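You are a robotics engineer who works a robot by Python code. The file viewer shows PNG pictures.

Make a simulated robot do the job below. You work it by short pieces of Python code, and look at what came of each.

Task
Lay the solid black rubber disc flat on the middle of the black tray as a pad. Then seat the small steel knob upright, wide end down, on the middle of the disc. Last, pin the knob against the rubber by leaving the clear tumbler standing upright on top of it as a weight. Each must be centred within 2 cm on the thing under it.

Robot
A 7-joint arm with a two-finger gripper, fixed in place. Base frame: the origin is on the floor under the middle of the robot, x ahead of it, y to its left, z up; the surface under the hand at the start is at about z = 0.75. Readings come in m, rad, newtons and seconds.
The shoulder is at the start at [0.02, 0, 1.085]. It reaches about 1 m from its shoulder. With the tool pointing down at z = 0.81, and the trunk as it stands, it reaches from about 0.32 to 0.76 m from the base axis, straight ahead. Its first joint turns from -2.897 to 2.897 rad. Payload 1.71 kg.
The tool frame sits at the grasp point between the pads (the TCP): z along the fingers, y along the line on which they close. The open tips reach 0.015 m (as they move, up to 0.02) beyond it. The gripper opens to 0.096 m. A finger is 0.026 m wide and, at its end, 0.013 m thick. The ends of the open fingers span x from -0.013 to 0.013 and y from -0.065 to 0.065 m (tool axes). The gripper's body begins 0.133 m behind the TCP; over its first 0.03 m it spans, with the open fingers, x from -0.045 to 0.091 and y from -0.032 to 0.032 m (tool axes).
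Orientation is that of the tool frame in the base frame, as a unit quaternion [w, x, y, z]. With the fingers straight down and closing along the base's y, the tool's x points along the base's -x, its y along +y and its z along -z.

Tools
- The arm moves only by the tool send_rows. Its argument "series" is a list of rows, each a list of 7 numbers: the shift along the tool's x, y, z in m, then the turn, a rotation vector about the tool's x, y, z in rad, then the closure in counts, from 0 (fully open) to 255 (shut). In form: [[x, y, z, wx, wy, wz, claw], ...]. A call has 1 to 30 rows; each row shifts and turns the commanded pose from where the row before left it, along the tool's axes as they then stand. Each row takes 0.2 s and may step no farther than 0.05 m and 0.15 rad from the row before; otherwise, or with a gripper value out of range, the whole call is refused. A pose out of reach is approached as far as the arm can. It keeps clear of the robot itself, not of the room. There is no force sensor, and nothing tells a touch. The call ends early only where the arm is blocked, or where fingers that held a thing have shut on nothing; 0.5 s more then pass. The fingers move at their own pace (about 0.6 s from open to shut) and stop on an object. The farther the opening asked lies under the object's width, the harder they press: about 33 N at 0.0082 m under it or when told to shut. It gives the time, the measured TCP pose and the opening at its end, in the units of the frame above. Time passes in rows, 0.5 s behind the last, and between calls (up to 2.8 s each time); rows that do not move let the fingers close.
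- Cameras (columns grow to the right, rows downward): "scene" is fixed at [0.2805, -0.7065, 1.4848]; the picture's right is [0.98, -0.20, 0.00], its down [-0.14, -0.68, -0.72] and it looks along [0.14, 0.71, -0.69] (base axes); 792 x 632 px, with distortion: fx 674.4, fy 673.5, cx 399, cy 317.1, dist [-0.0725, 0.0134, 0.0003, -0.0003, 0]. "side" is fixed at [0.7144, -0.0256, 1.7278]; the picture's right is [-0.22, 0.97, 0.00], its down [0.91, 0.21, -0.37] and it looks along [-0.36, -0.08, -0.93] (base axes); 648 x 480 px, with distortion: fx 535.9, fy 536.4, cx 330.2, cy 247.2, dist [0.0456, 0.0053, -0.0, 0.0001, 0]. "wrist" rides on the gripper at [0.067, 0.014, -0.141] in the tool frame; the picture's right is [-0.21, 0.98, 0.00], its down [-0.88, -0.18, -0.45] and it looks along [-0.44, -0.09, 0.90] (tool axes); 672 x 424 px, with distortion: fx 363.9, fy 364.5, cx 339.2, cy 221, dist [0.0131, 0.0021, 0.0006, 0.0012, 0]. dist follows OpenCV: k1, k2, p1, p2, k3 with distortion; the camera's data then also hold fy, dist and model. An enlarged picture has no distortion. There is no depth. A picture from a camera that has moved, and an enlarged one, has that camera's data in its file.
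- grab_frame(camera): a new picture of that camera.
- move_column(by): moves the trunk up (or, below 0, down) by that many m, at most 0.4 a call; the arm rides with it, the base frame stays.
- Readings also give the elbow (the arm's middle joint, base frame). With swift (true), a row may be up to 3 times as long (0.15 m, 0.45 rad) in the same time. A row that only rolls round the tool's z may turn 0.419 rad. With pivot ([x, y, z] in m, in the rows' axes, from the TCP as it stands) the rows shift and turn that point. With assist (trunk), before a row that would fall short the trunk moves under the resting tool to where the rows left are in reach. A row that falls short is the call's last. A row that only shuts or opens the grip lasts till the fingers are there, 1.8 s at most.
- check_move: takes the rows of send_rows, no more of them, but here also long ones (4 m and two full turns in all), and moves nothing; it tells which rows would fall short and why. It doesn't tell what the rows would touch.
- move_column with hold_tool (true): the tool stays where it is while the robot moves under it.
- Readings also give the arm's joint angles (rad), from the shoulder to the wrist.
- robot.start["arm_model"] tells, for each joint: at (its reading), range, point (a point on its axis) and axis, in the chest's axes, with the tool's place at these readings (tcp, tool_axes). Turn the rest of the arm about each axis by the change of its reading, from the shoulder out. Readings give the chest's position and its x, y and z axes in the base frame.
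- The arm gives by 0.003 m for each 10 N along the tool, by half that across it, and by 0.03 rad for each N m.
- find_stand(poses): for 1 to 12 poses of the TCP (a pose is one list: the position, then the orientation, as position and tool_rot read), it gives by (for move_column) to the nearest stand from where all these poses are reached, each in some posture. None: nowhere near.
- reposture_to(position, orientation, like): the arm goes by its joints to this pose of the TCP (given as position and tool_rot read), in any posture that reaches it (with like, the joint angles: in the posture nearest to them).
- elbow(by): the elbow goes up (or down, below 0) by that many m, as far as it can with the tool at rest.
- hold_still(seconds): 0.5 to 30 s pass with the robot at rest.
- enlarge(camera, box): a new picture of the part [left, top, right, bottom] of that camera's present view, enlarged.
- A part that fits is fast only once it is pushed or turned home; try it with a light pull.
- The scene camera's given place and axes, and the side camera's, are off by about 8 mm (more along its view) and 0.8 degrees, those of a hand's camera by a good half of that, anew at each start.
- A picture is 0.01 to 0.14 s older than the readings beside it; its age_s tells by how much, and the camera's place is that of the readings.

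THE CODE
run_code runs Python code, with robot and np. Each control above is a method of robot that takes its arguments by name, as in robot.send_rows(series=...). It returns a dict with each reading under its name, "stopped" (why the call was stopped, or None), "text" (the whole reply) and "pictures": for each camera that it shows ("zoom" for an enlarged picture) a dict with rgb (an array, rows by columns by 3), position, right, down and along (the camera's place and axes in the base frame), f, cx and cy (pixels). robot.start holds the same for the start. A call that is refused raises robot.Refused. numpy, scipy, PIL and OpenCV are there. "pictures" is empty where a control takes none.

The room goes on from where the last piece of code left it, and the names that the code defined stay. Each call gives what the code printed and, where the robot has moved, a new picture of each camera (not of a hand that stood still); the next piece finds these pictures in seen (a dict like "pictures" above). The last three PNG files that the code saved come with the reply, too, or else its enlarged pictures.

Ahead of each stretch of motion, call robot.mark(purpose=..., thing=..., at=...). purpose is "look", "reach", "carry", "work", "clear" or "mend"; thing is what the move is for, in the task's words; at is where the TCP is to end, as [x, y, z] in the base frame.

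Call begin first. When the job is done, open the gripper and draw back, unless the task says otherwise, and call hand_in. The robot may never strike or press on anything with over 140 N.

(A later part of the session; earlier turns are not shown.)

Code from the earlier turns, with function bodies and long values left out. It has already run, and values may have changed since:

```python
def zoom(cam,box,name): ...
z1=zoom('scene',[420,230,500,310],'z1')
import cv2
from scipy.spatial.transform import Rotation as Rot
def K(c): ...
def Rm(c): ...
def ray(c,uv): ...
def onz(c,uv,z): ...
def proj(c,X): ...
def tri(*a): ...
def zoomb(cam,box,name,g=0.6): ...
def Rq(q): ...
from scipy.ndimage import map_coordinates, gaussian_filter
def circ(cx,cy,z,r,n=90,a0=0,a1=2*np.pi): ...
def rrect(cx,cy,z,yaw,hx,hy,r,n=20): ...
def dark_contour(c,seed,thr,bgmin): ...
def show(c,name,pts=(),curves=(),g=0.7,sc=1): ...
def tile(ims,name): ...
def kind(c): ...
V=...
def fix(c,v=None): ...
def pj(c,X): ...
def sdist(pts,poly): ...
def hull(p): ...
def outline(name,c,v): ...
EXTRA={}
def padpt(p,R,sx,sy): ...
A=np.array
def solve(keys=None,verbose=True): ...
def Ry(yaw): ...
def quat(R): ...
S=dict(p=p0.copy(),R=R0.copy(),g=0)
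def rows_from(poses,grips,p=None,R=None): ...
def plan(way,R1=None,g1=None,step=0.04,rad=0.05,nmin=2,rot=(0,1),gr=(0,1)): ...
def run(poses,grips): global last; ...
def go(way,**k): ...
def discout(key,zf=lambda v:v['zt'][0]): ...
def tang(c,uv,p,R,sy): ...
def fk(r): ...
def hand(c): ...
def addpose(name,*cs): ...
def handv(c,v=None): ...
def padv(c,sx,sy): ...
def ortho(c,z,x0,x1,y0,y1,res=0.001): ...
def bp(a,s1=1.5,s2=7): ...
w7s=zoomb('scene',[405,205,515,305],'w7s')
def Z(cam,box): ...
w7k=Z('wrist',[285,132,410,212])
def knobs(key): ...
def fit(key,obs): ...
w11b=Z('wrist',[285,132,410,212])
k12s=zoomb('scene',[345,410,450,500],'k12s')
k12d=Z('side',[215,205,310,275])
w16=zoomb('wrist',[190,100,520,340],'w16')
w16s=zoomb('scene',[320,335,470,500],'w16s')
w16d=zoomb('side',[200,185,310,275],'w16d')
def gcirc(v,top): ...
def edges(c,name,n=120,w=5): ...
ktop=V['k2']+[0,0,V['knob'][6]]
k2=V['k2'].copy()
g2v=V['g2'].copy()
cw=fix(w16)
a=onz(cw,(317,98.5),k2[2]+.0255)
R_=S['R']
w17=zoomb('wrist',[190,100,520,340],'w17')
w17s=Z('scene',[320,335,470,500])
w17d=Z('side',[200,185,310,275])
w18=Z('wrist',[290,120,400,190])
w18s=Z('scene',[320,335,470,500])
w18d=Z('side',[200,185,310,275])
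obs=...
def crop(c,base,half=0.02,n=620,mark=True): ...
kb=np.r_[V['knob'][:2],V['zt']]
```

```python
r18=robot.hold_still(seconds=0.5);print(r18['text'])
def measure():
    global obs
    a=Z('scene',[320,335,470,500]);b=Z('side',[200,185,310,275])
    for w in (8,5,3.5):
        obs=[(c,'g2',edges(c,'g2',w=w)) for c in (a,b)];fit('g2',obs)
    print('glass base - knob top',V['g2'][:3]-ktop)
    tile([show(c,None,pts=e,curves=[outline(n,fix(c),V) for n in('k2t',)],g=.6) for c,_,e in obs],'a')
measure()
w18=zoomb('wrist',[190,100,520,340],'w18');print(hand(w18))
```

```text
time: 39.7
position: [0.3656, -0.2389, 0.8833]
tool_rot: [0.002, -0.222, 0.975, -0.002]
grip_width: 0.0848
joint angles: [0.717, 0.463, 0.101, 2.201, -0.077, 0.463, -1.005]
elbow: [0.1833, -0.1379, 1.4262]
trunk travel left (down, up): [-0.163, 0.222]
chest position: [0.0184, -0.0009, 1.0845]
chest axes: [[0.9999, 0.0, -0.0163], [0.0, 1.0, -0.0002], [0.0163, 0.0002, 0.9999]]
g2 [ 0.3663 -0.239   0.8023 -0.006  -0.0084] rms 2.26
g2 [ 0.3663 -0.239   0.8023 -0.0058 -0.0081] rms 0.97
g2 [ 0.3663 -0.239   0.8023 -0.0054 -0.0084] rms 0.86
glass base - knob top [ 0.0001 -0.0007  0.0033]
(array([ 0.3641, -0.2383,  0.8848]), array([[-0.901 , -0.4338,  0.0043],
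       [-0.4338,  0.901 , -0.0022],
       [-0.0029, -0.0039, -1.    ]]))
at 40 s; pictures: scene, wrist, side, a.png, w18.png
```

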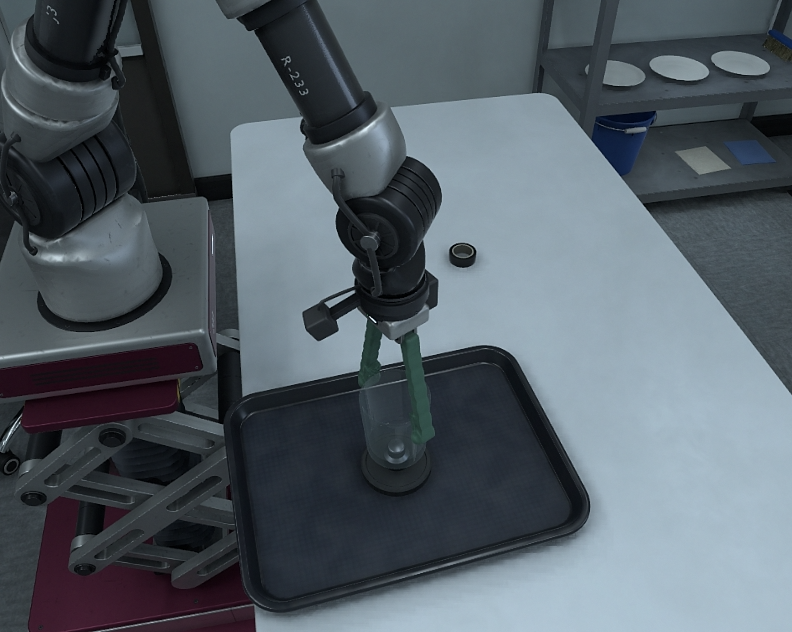

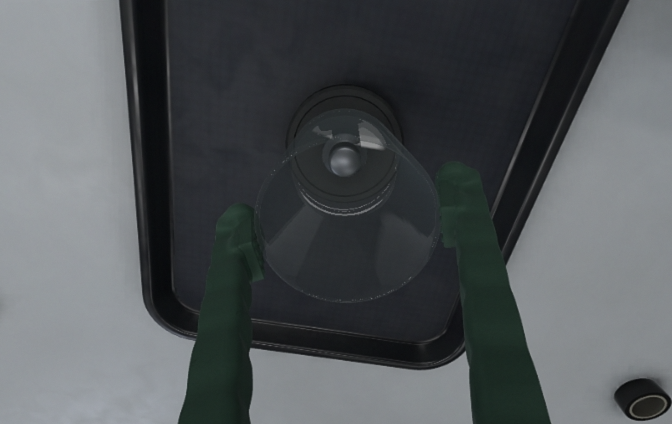

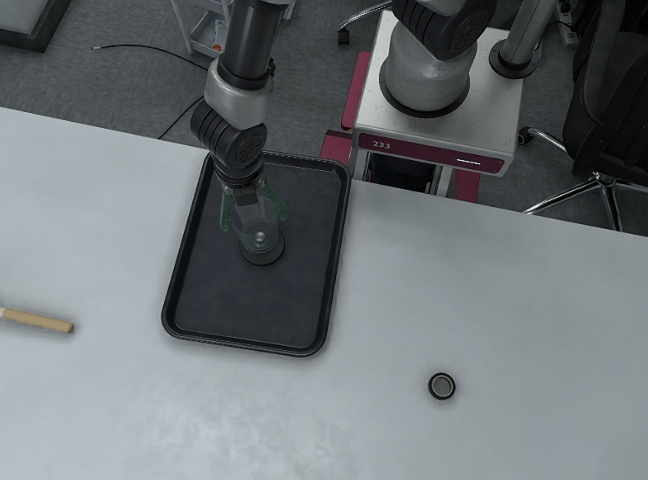

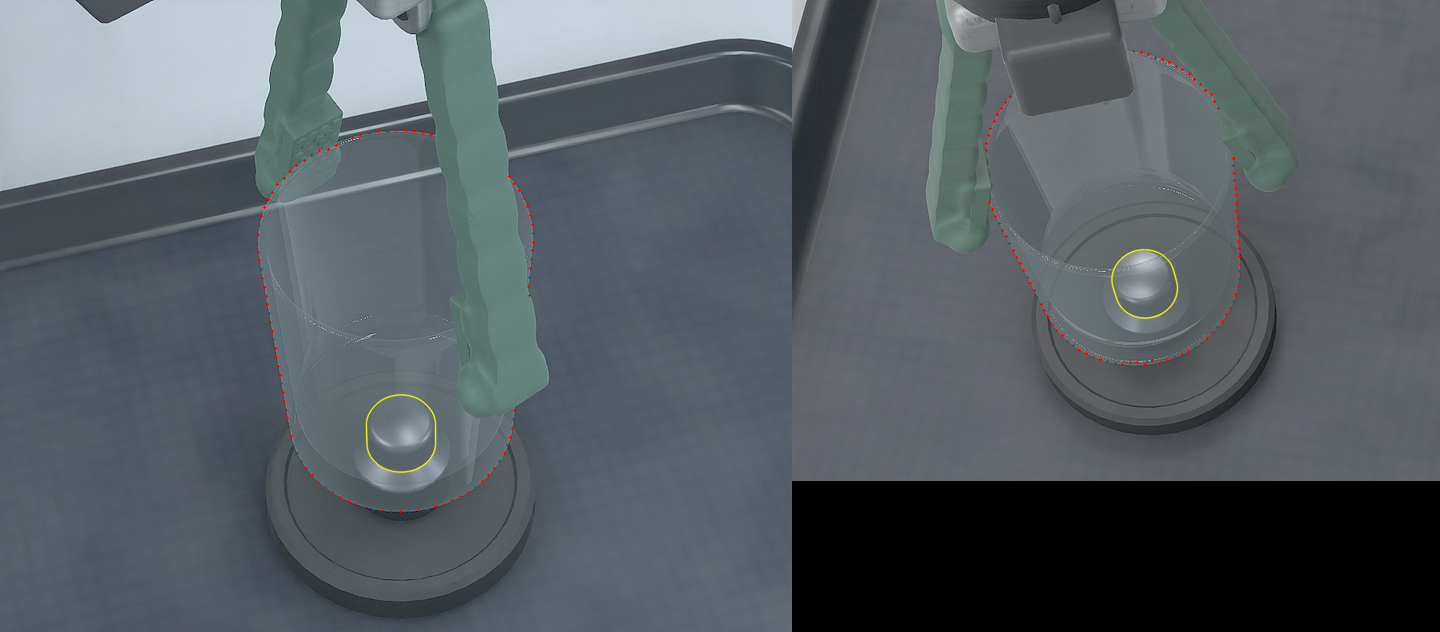

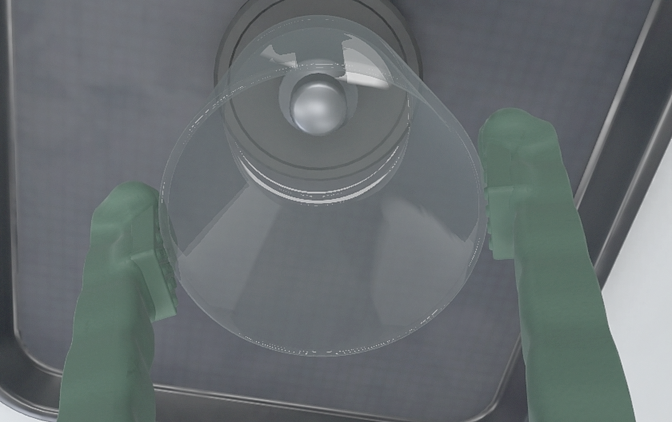

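```python
robot.mark(purpose='clear',thing='clear tumbler',at=[0.367,-0.239,0.99])
R_=S['R']
r19=run([(A([.3668,-.2391,z]),R_) for z in (.881,.882,.8824,.8824,.8824)],[78,60,45,31,16])
measure()
w19=zoomb('wrist',[190,100,520,340],'w19')
```

```text
time: 41.3
position: [0.3643, -0.2382, 0.8824]
tool_rot: [-0.002, -0.223, 0.975, 0.0]
grip_width: 0.0903
joint angles: [0.71, 0.468, 0.096, 2.197, -0.082, 0.469, -1.0]
elbow: [0.1857, -0.1372, 1.4271]
joints allow a turn about the tool's z of: [5.061, -2.967]
trunk travel left (down, up): [-0.163, 0.222]
chest position: [0.0187, -0.0012, 1.0844]
chest axes: [[0.9999, 0.0, -0.0167], [0.0, 1.0, 0.0001], [0.0167, -0.0001, 0.9999]]
stopped None err [-0.0025  0.0009  0.    ] [-0.0009  0.0039 -0.0003]
g2 [ 0.366  -0.2395  0.8025 -0.0002 -0.0021] rms 1.68
g2 [ 0.366  -0.2395  0.8025  0.0004 -0.0024] rms 0.89
g2 [ 0.366  -0.2395  0.8025  0.0002 -0.0025] rms 0.73
glass base - knob top [-0.0002 -0.0012  0.0035]
at 41 s; pictures: scene, wrist, side, a.png, w19.png
```

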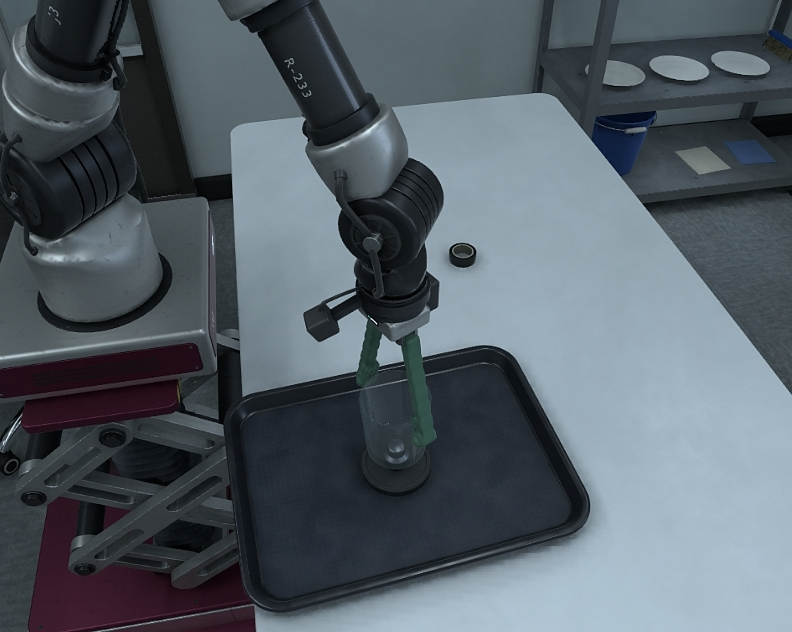

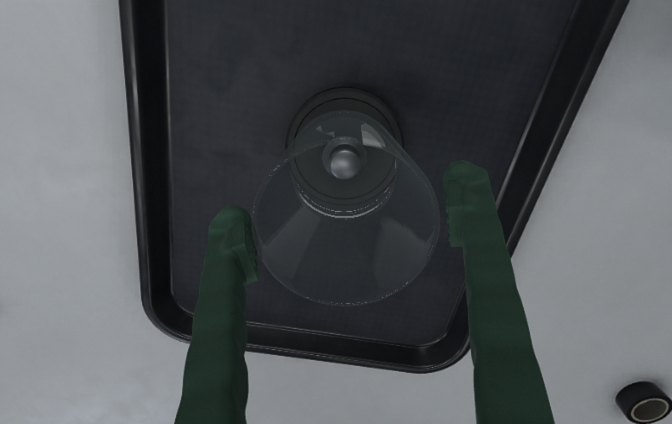

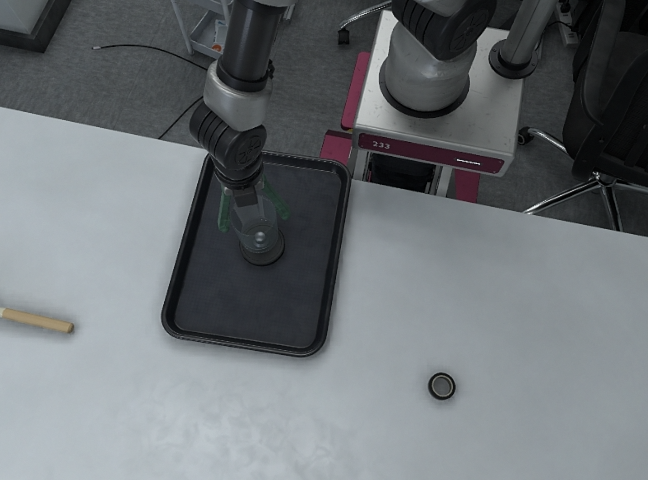

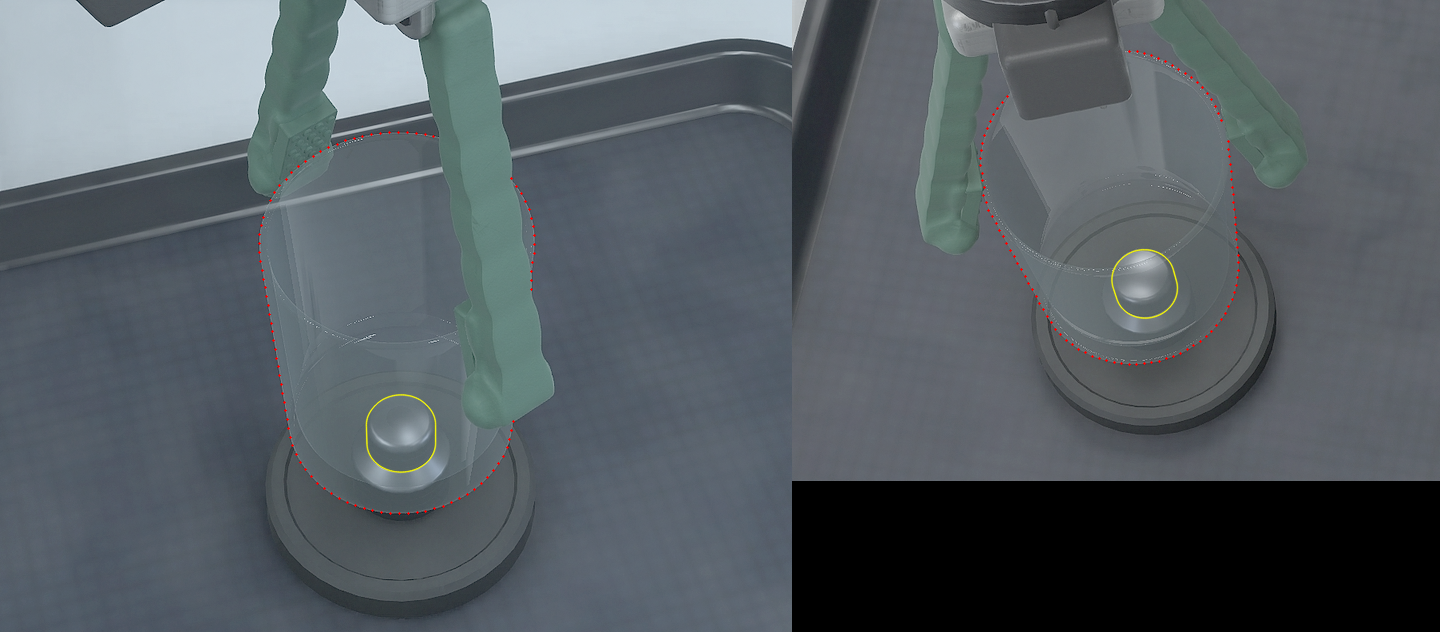

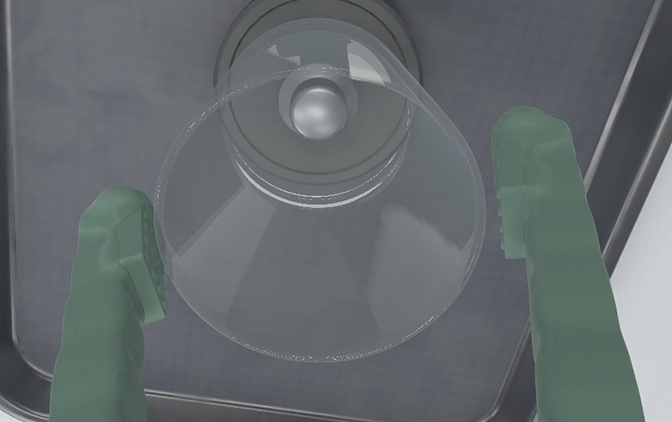

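```python
robot.mark(purpose='clear',thing='clear tumbler',at=[0.3675,-0.2395,1.02])
R_=S['R']
r20=run([(A([.3675,-.2395,z]),R_) for z in (.885,.893,.907,.93,.96,.99,1.012,1.02)],[0]*8)
measure()
robot.hold_still(seconds=3)
measure()
fs=zoomb('scene',[320,345,470,510],'fs')
print('disc-tray',V['ring'][:2]-V['tray'][:2],'knob-disc',k2[:2]-V['ring'][:2])
c=robot.grab_frame(camera='scene')['pictures']['scene'];d=robot.grab_frame(camera='side')['pictures']['side']
tile([show(x,None,curves=[outline(n,fix(x),V) for n in('tray','ring','tape')],pts=[pj(fix(x),V['spoon'])]) for x in(c,d)],'b')
```

```text
time: 43.5
position: [0.3655, -0.2379, 1.0183]
tool_rot: [-0.003, -0.223, 0.975, 0.0]
grip_width: 0.0959
joint angles: [0.726, 0.209, 0.11, 2.065, -0.024, 0.859, -1.051]
elbow: [0.1147, -0.0759, 1.4721]
joints allow a turn about the tool's z of: [5.236, -3.142]
trunk travel left (down, up): [-0.163, 0.222]
chest position: [0.0186, -0.0011, 1.0844]
chest axes: [[0.9999, 0.0, -0.0166], [0.0, 1.0, 0.0], [0.0166, 0.0, 0.9999]]
stopped None err [-0.002   0.0016 -0.0017] [-0.0013  0.0058 -0.0003]
g2 [ 0.366  -0.2396  0.8026  0.0027  0.001 ] rms 1.3
g2 [ 0.3661 -0.2396  0.8026  0.0036  0.0008] rms 0.82
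g2 [ 0.3661 -0.2396  0.8026  0.0034  0.0007] rms 0.74
glass base - knob top [-0.0002 -0.0013  0.0036]
g2 [ 0.3661 -0.2396  0.8026  0.0029  0.0006] rms 1.2
g2 [ 0.3661 -0.2396  0.8026  0.0035  0.0005] rms 0.8
g2 [ 0.3661 -0.2396  0.8026  0.0034  0.0003] rms 0.7
glass base - knob top [-0.0001 -0.0013  0.0036]
disc-tray [-0.001   0.0006] knob-disc [ 0.0003 -0.    ]
at 47 s; pictures: scene, wrist, side, a.png, fs.png, b.png
```

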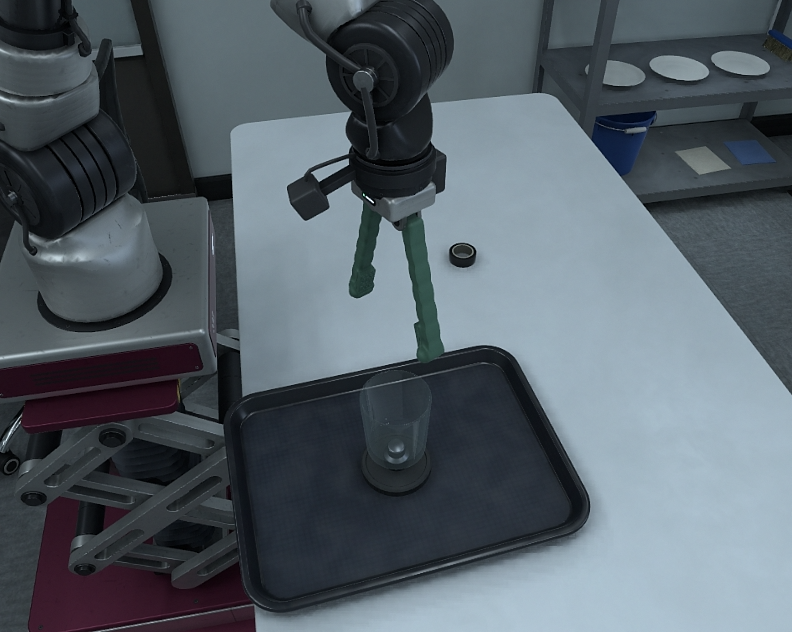

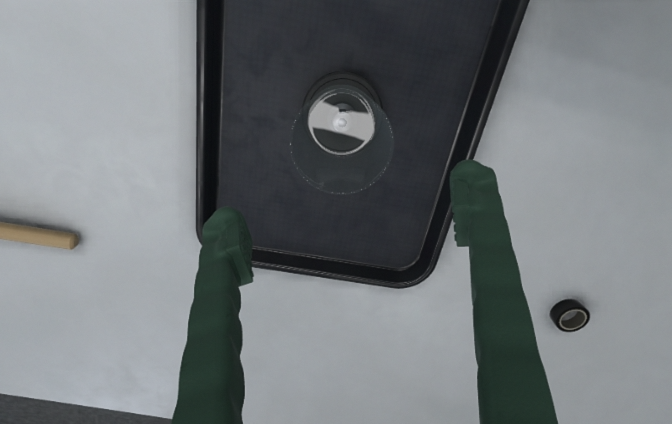

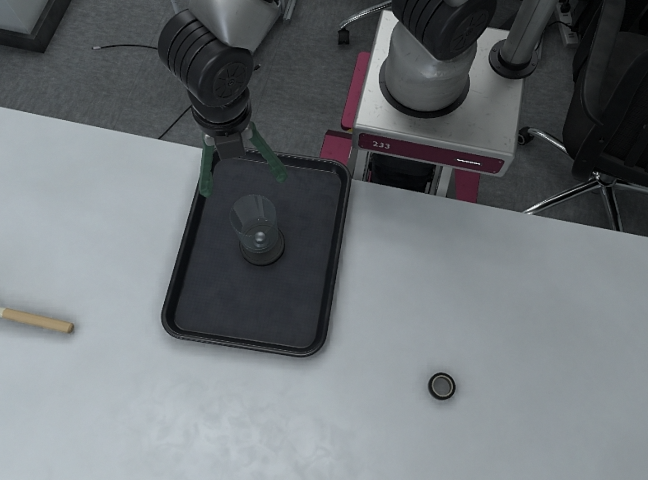

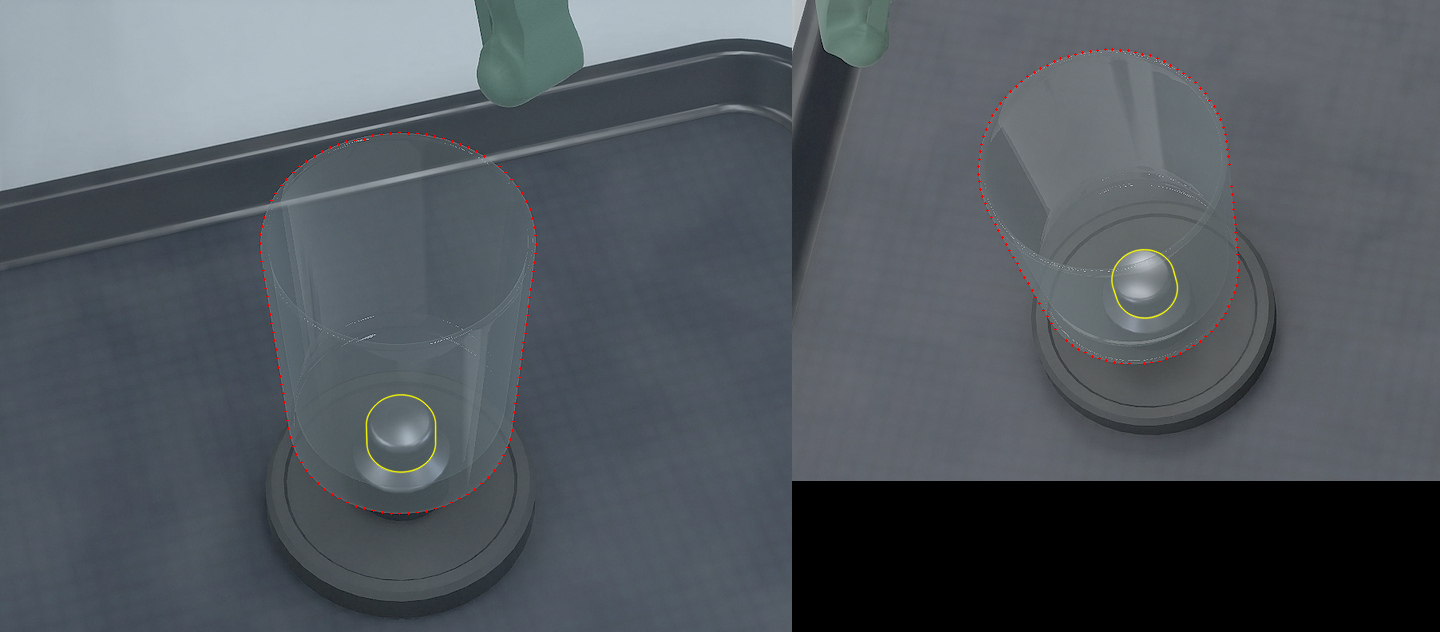

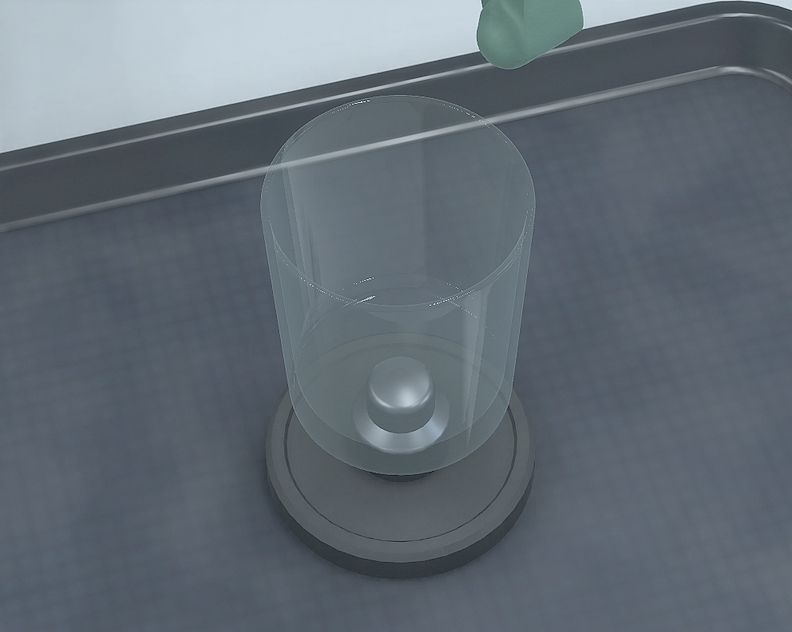

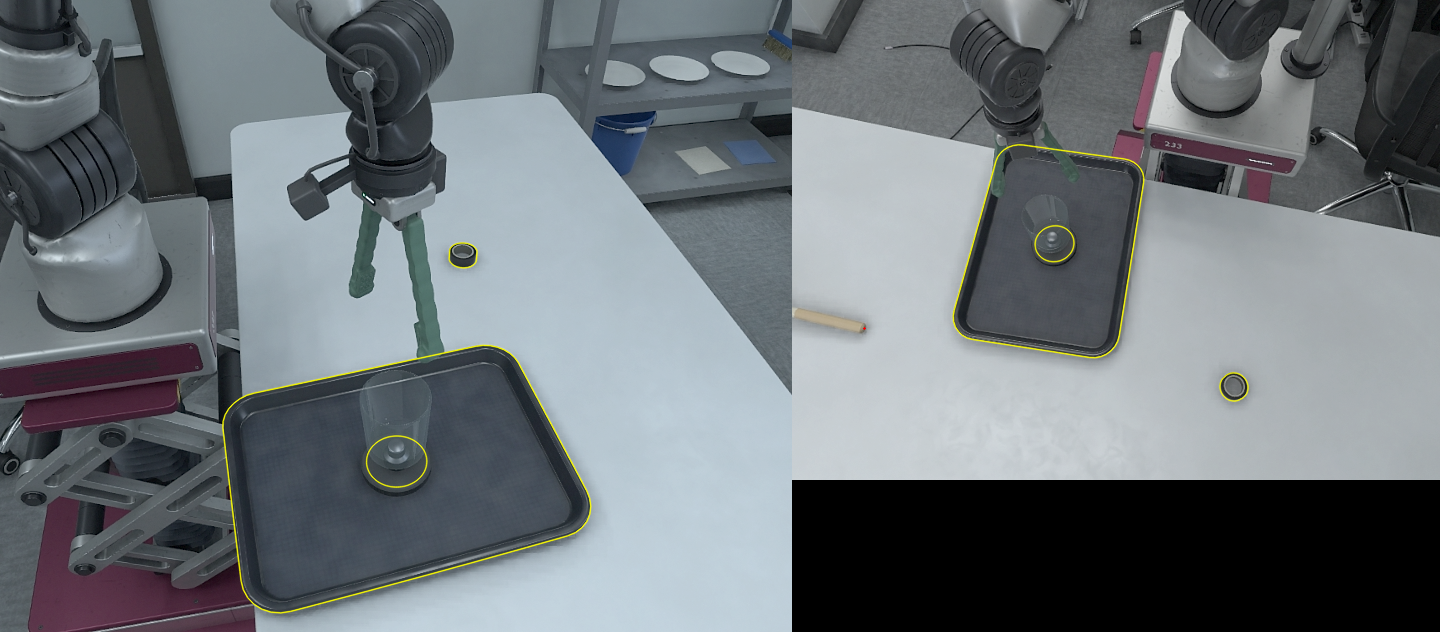

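Request:
hand_in()

```text
Handed in.
```

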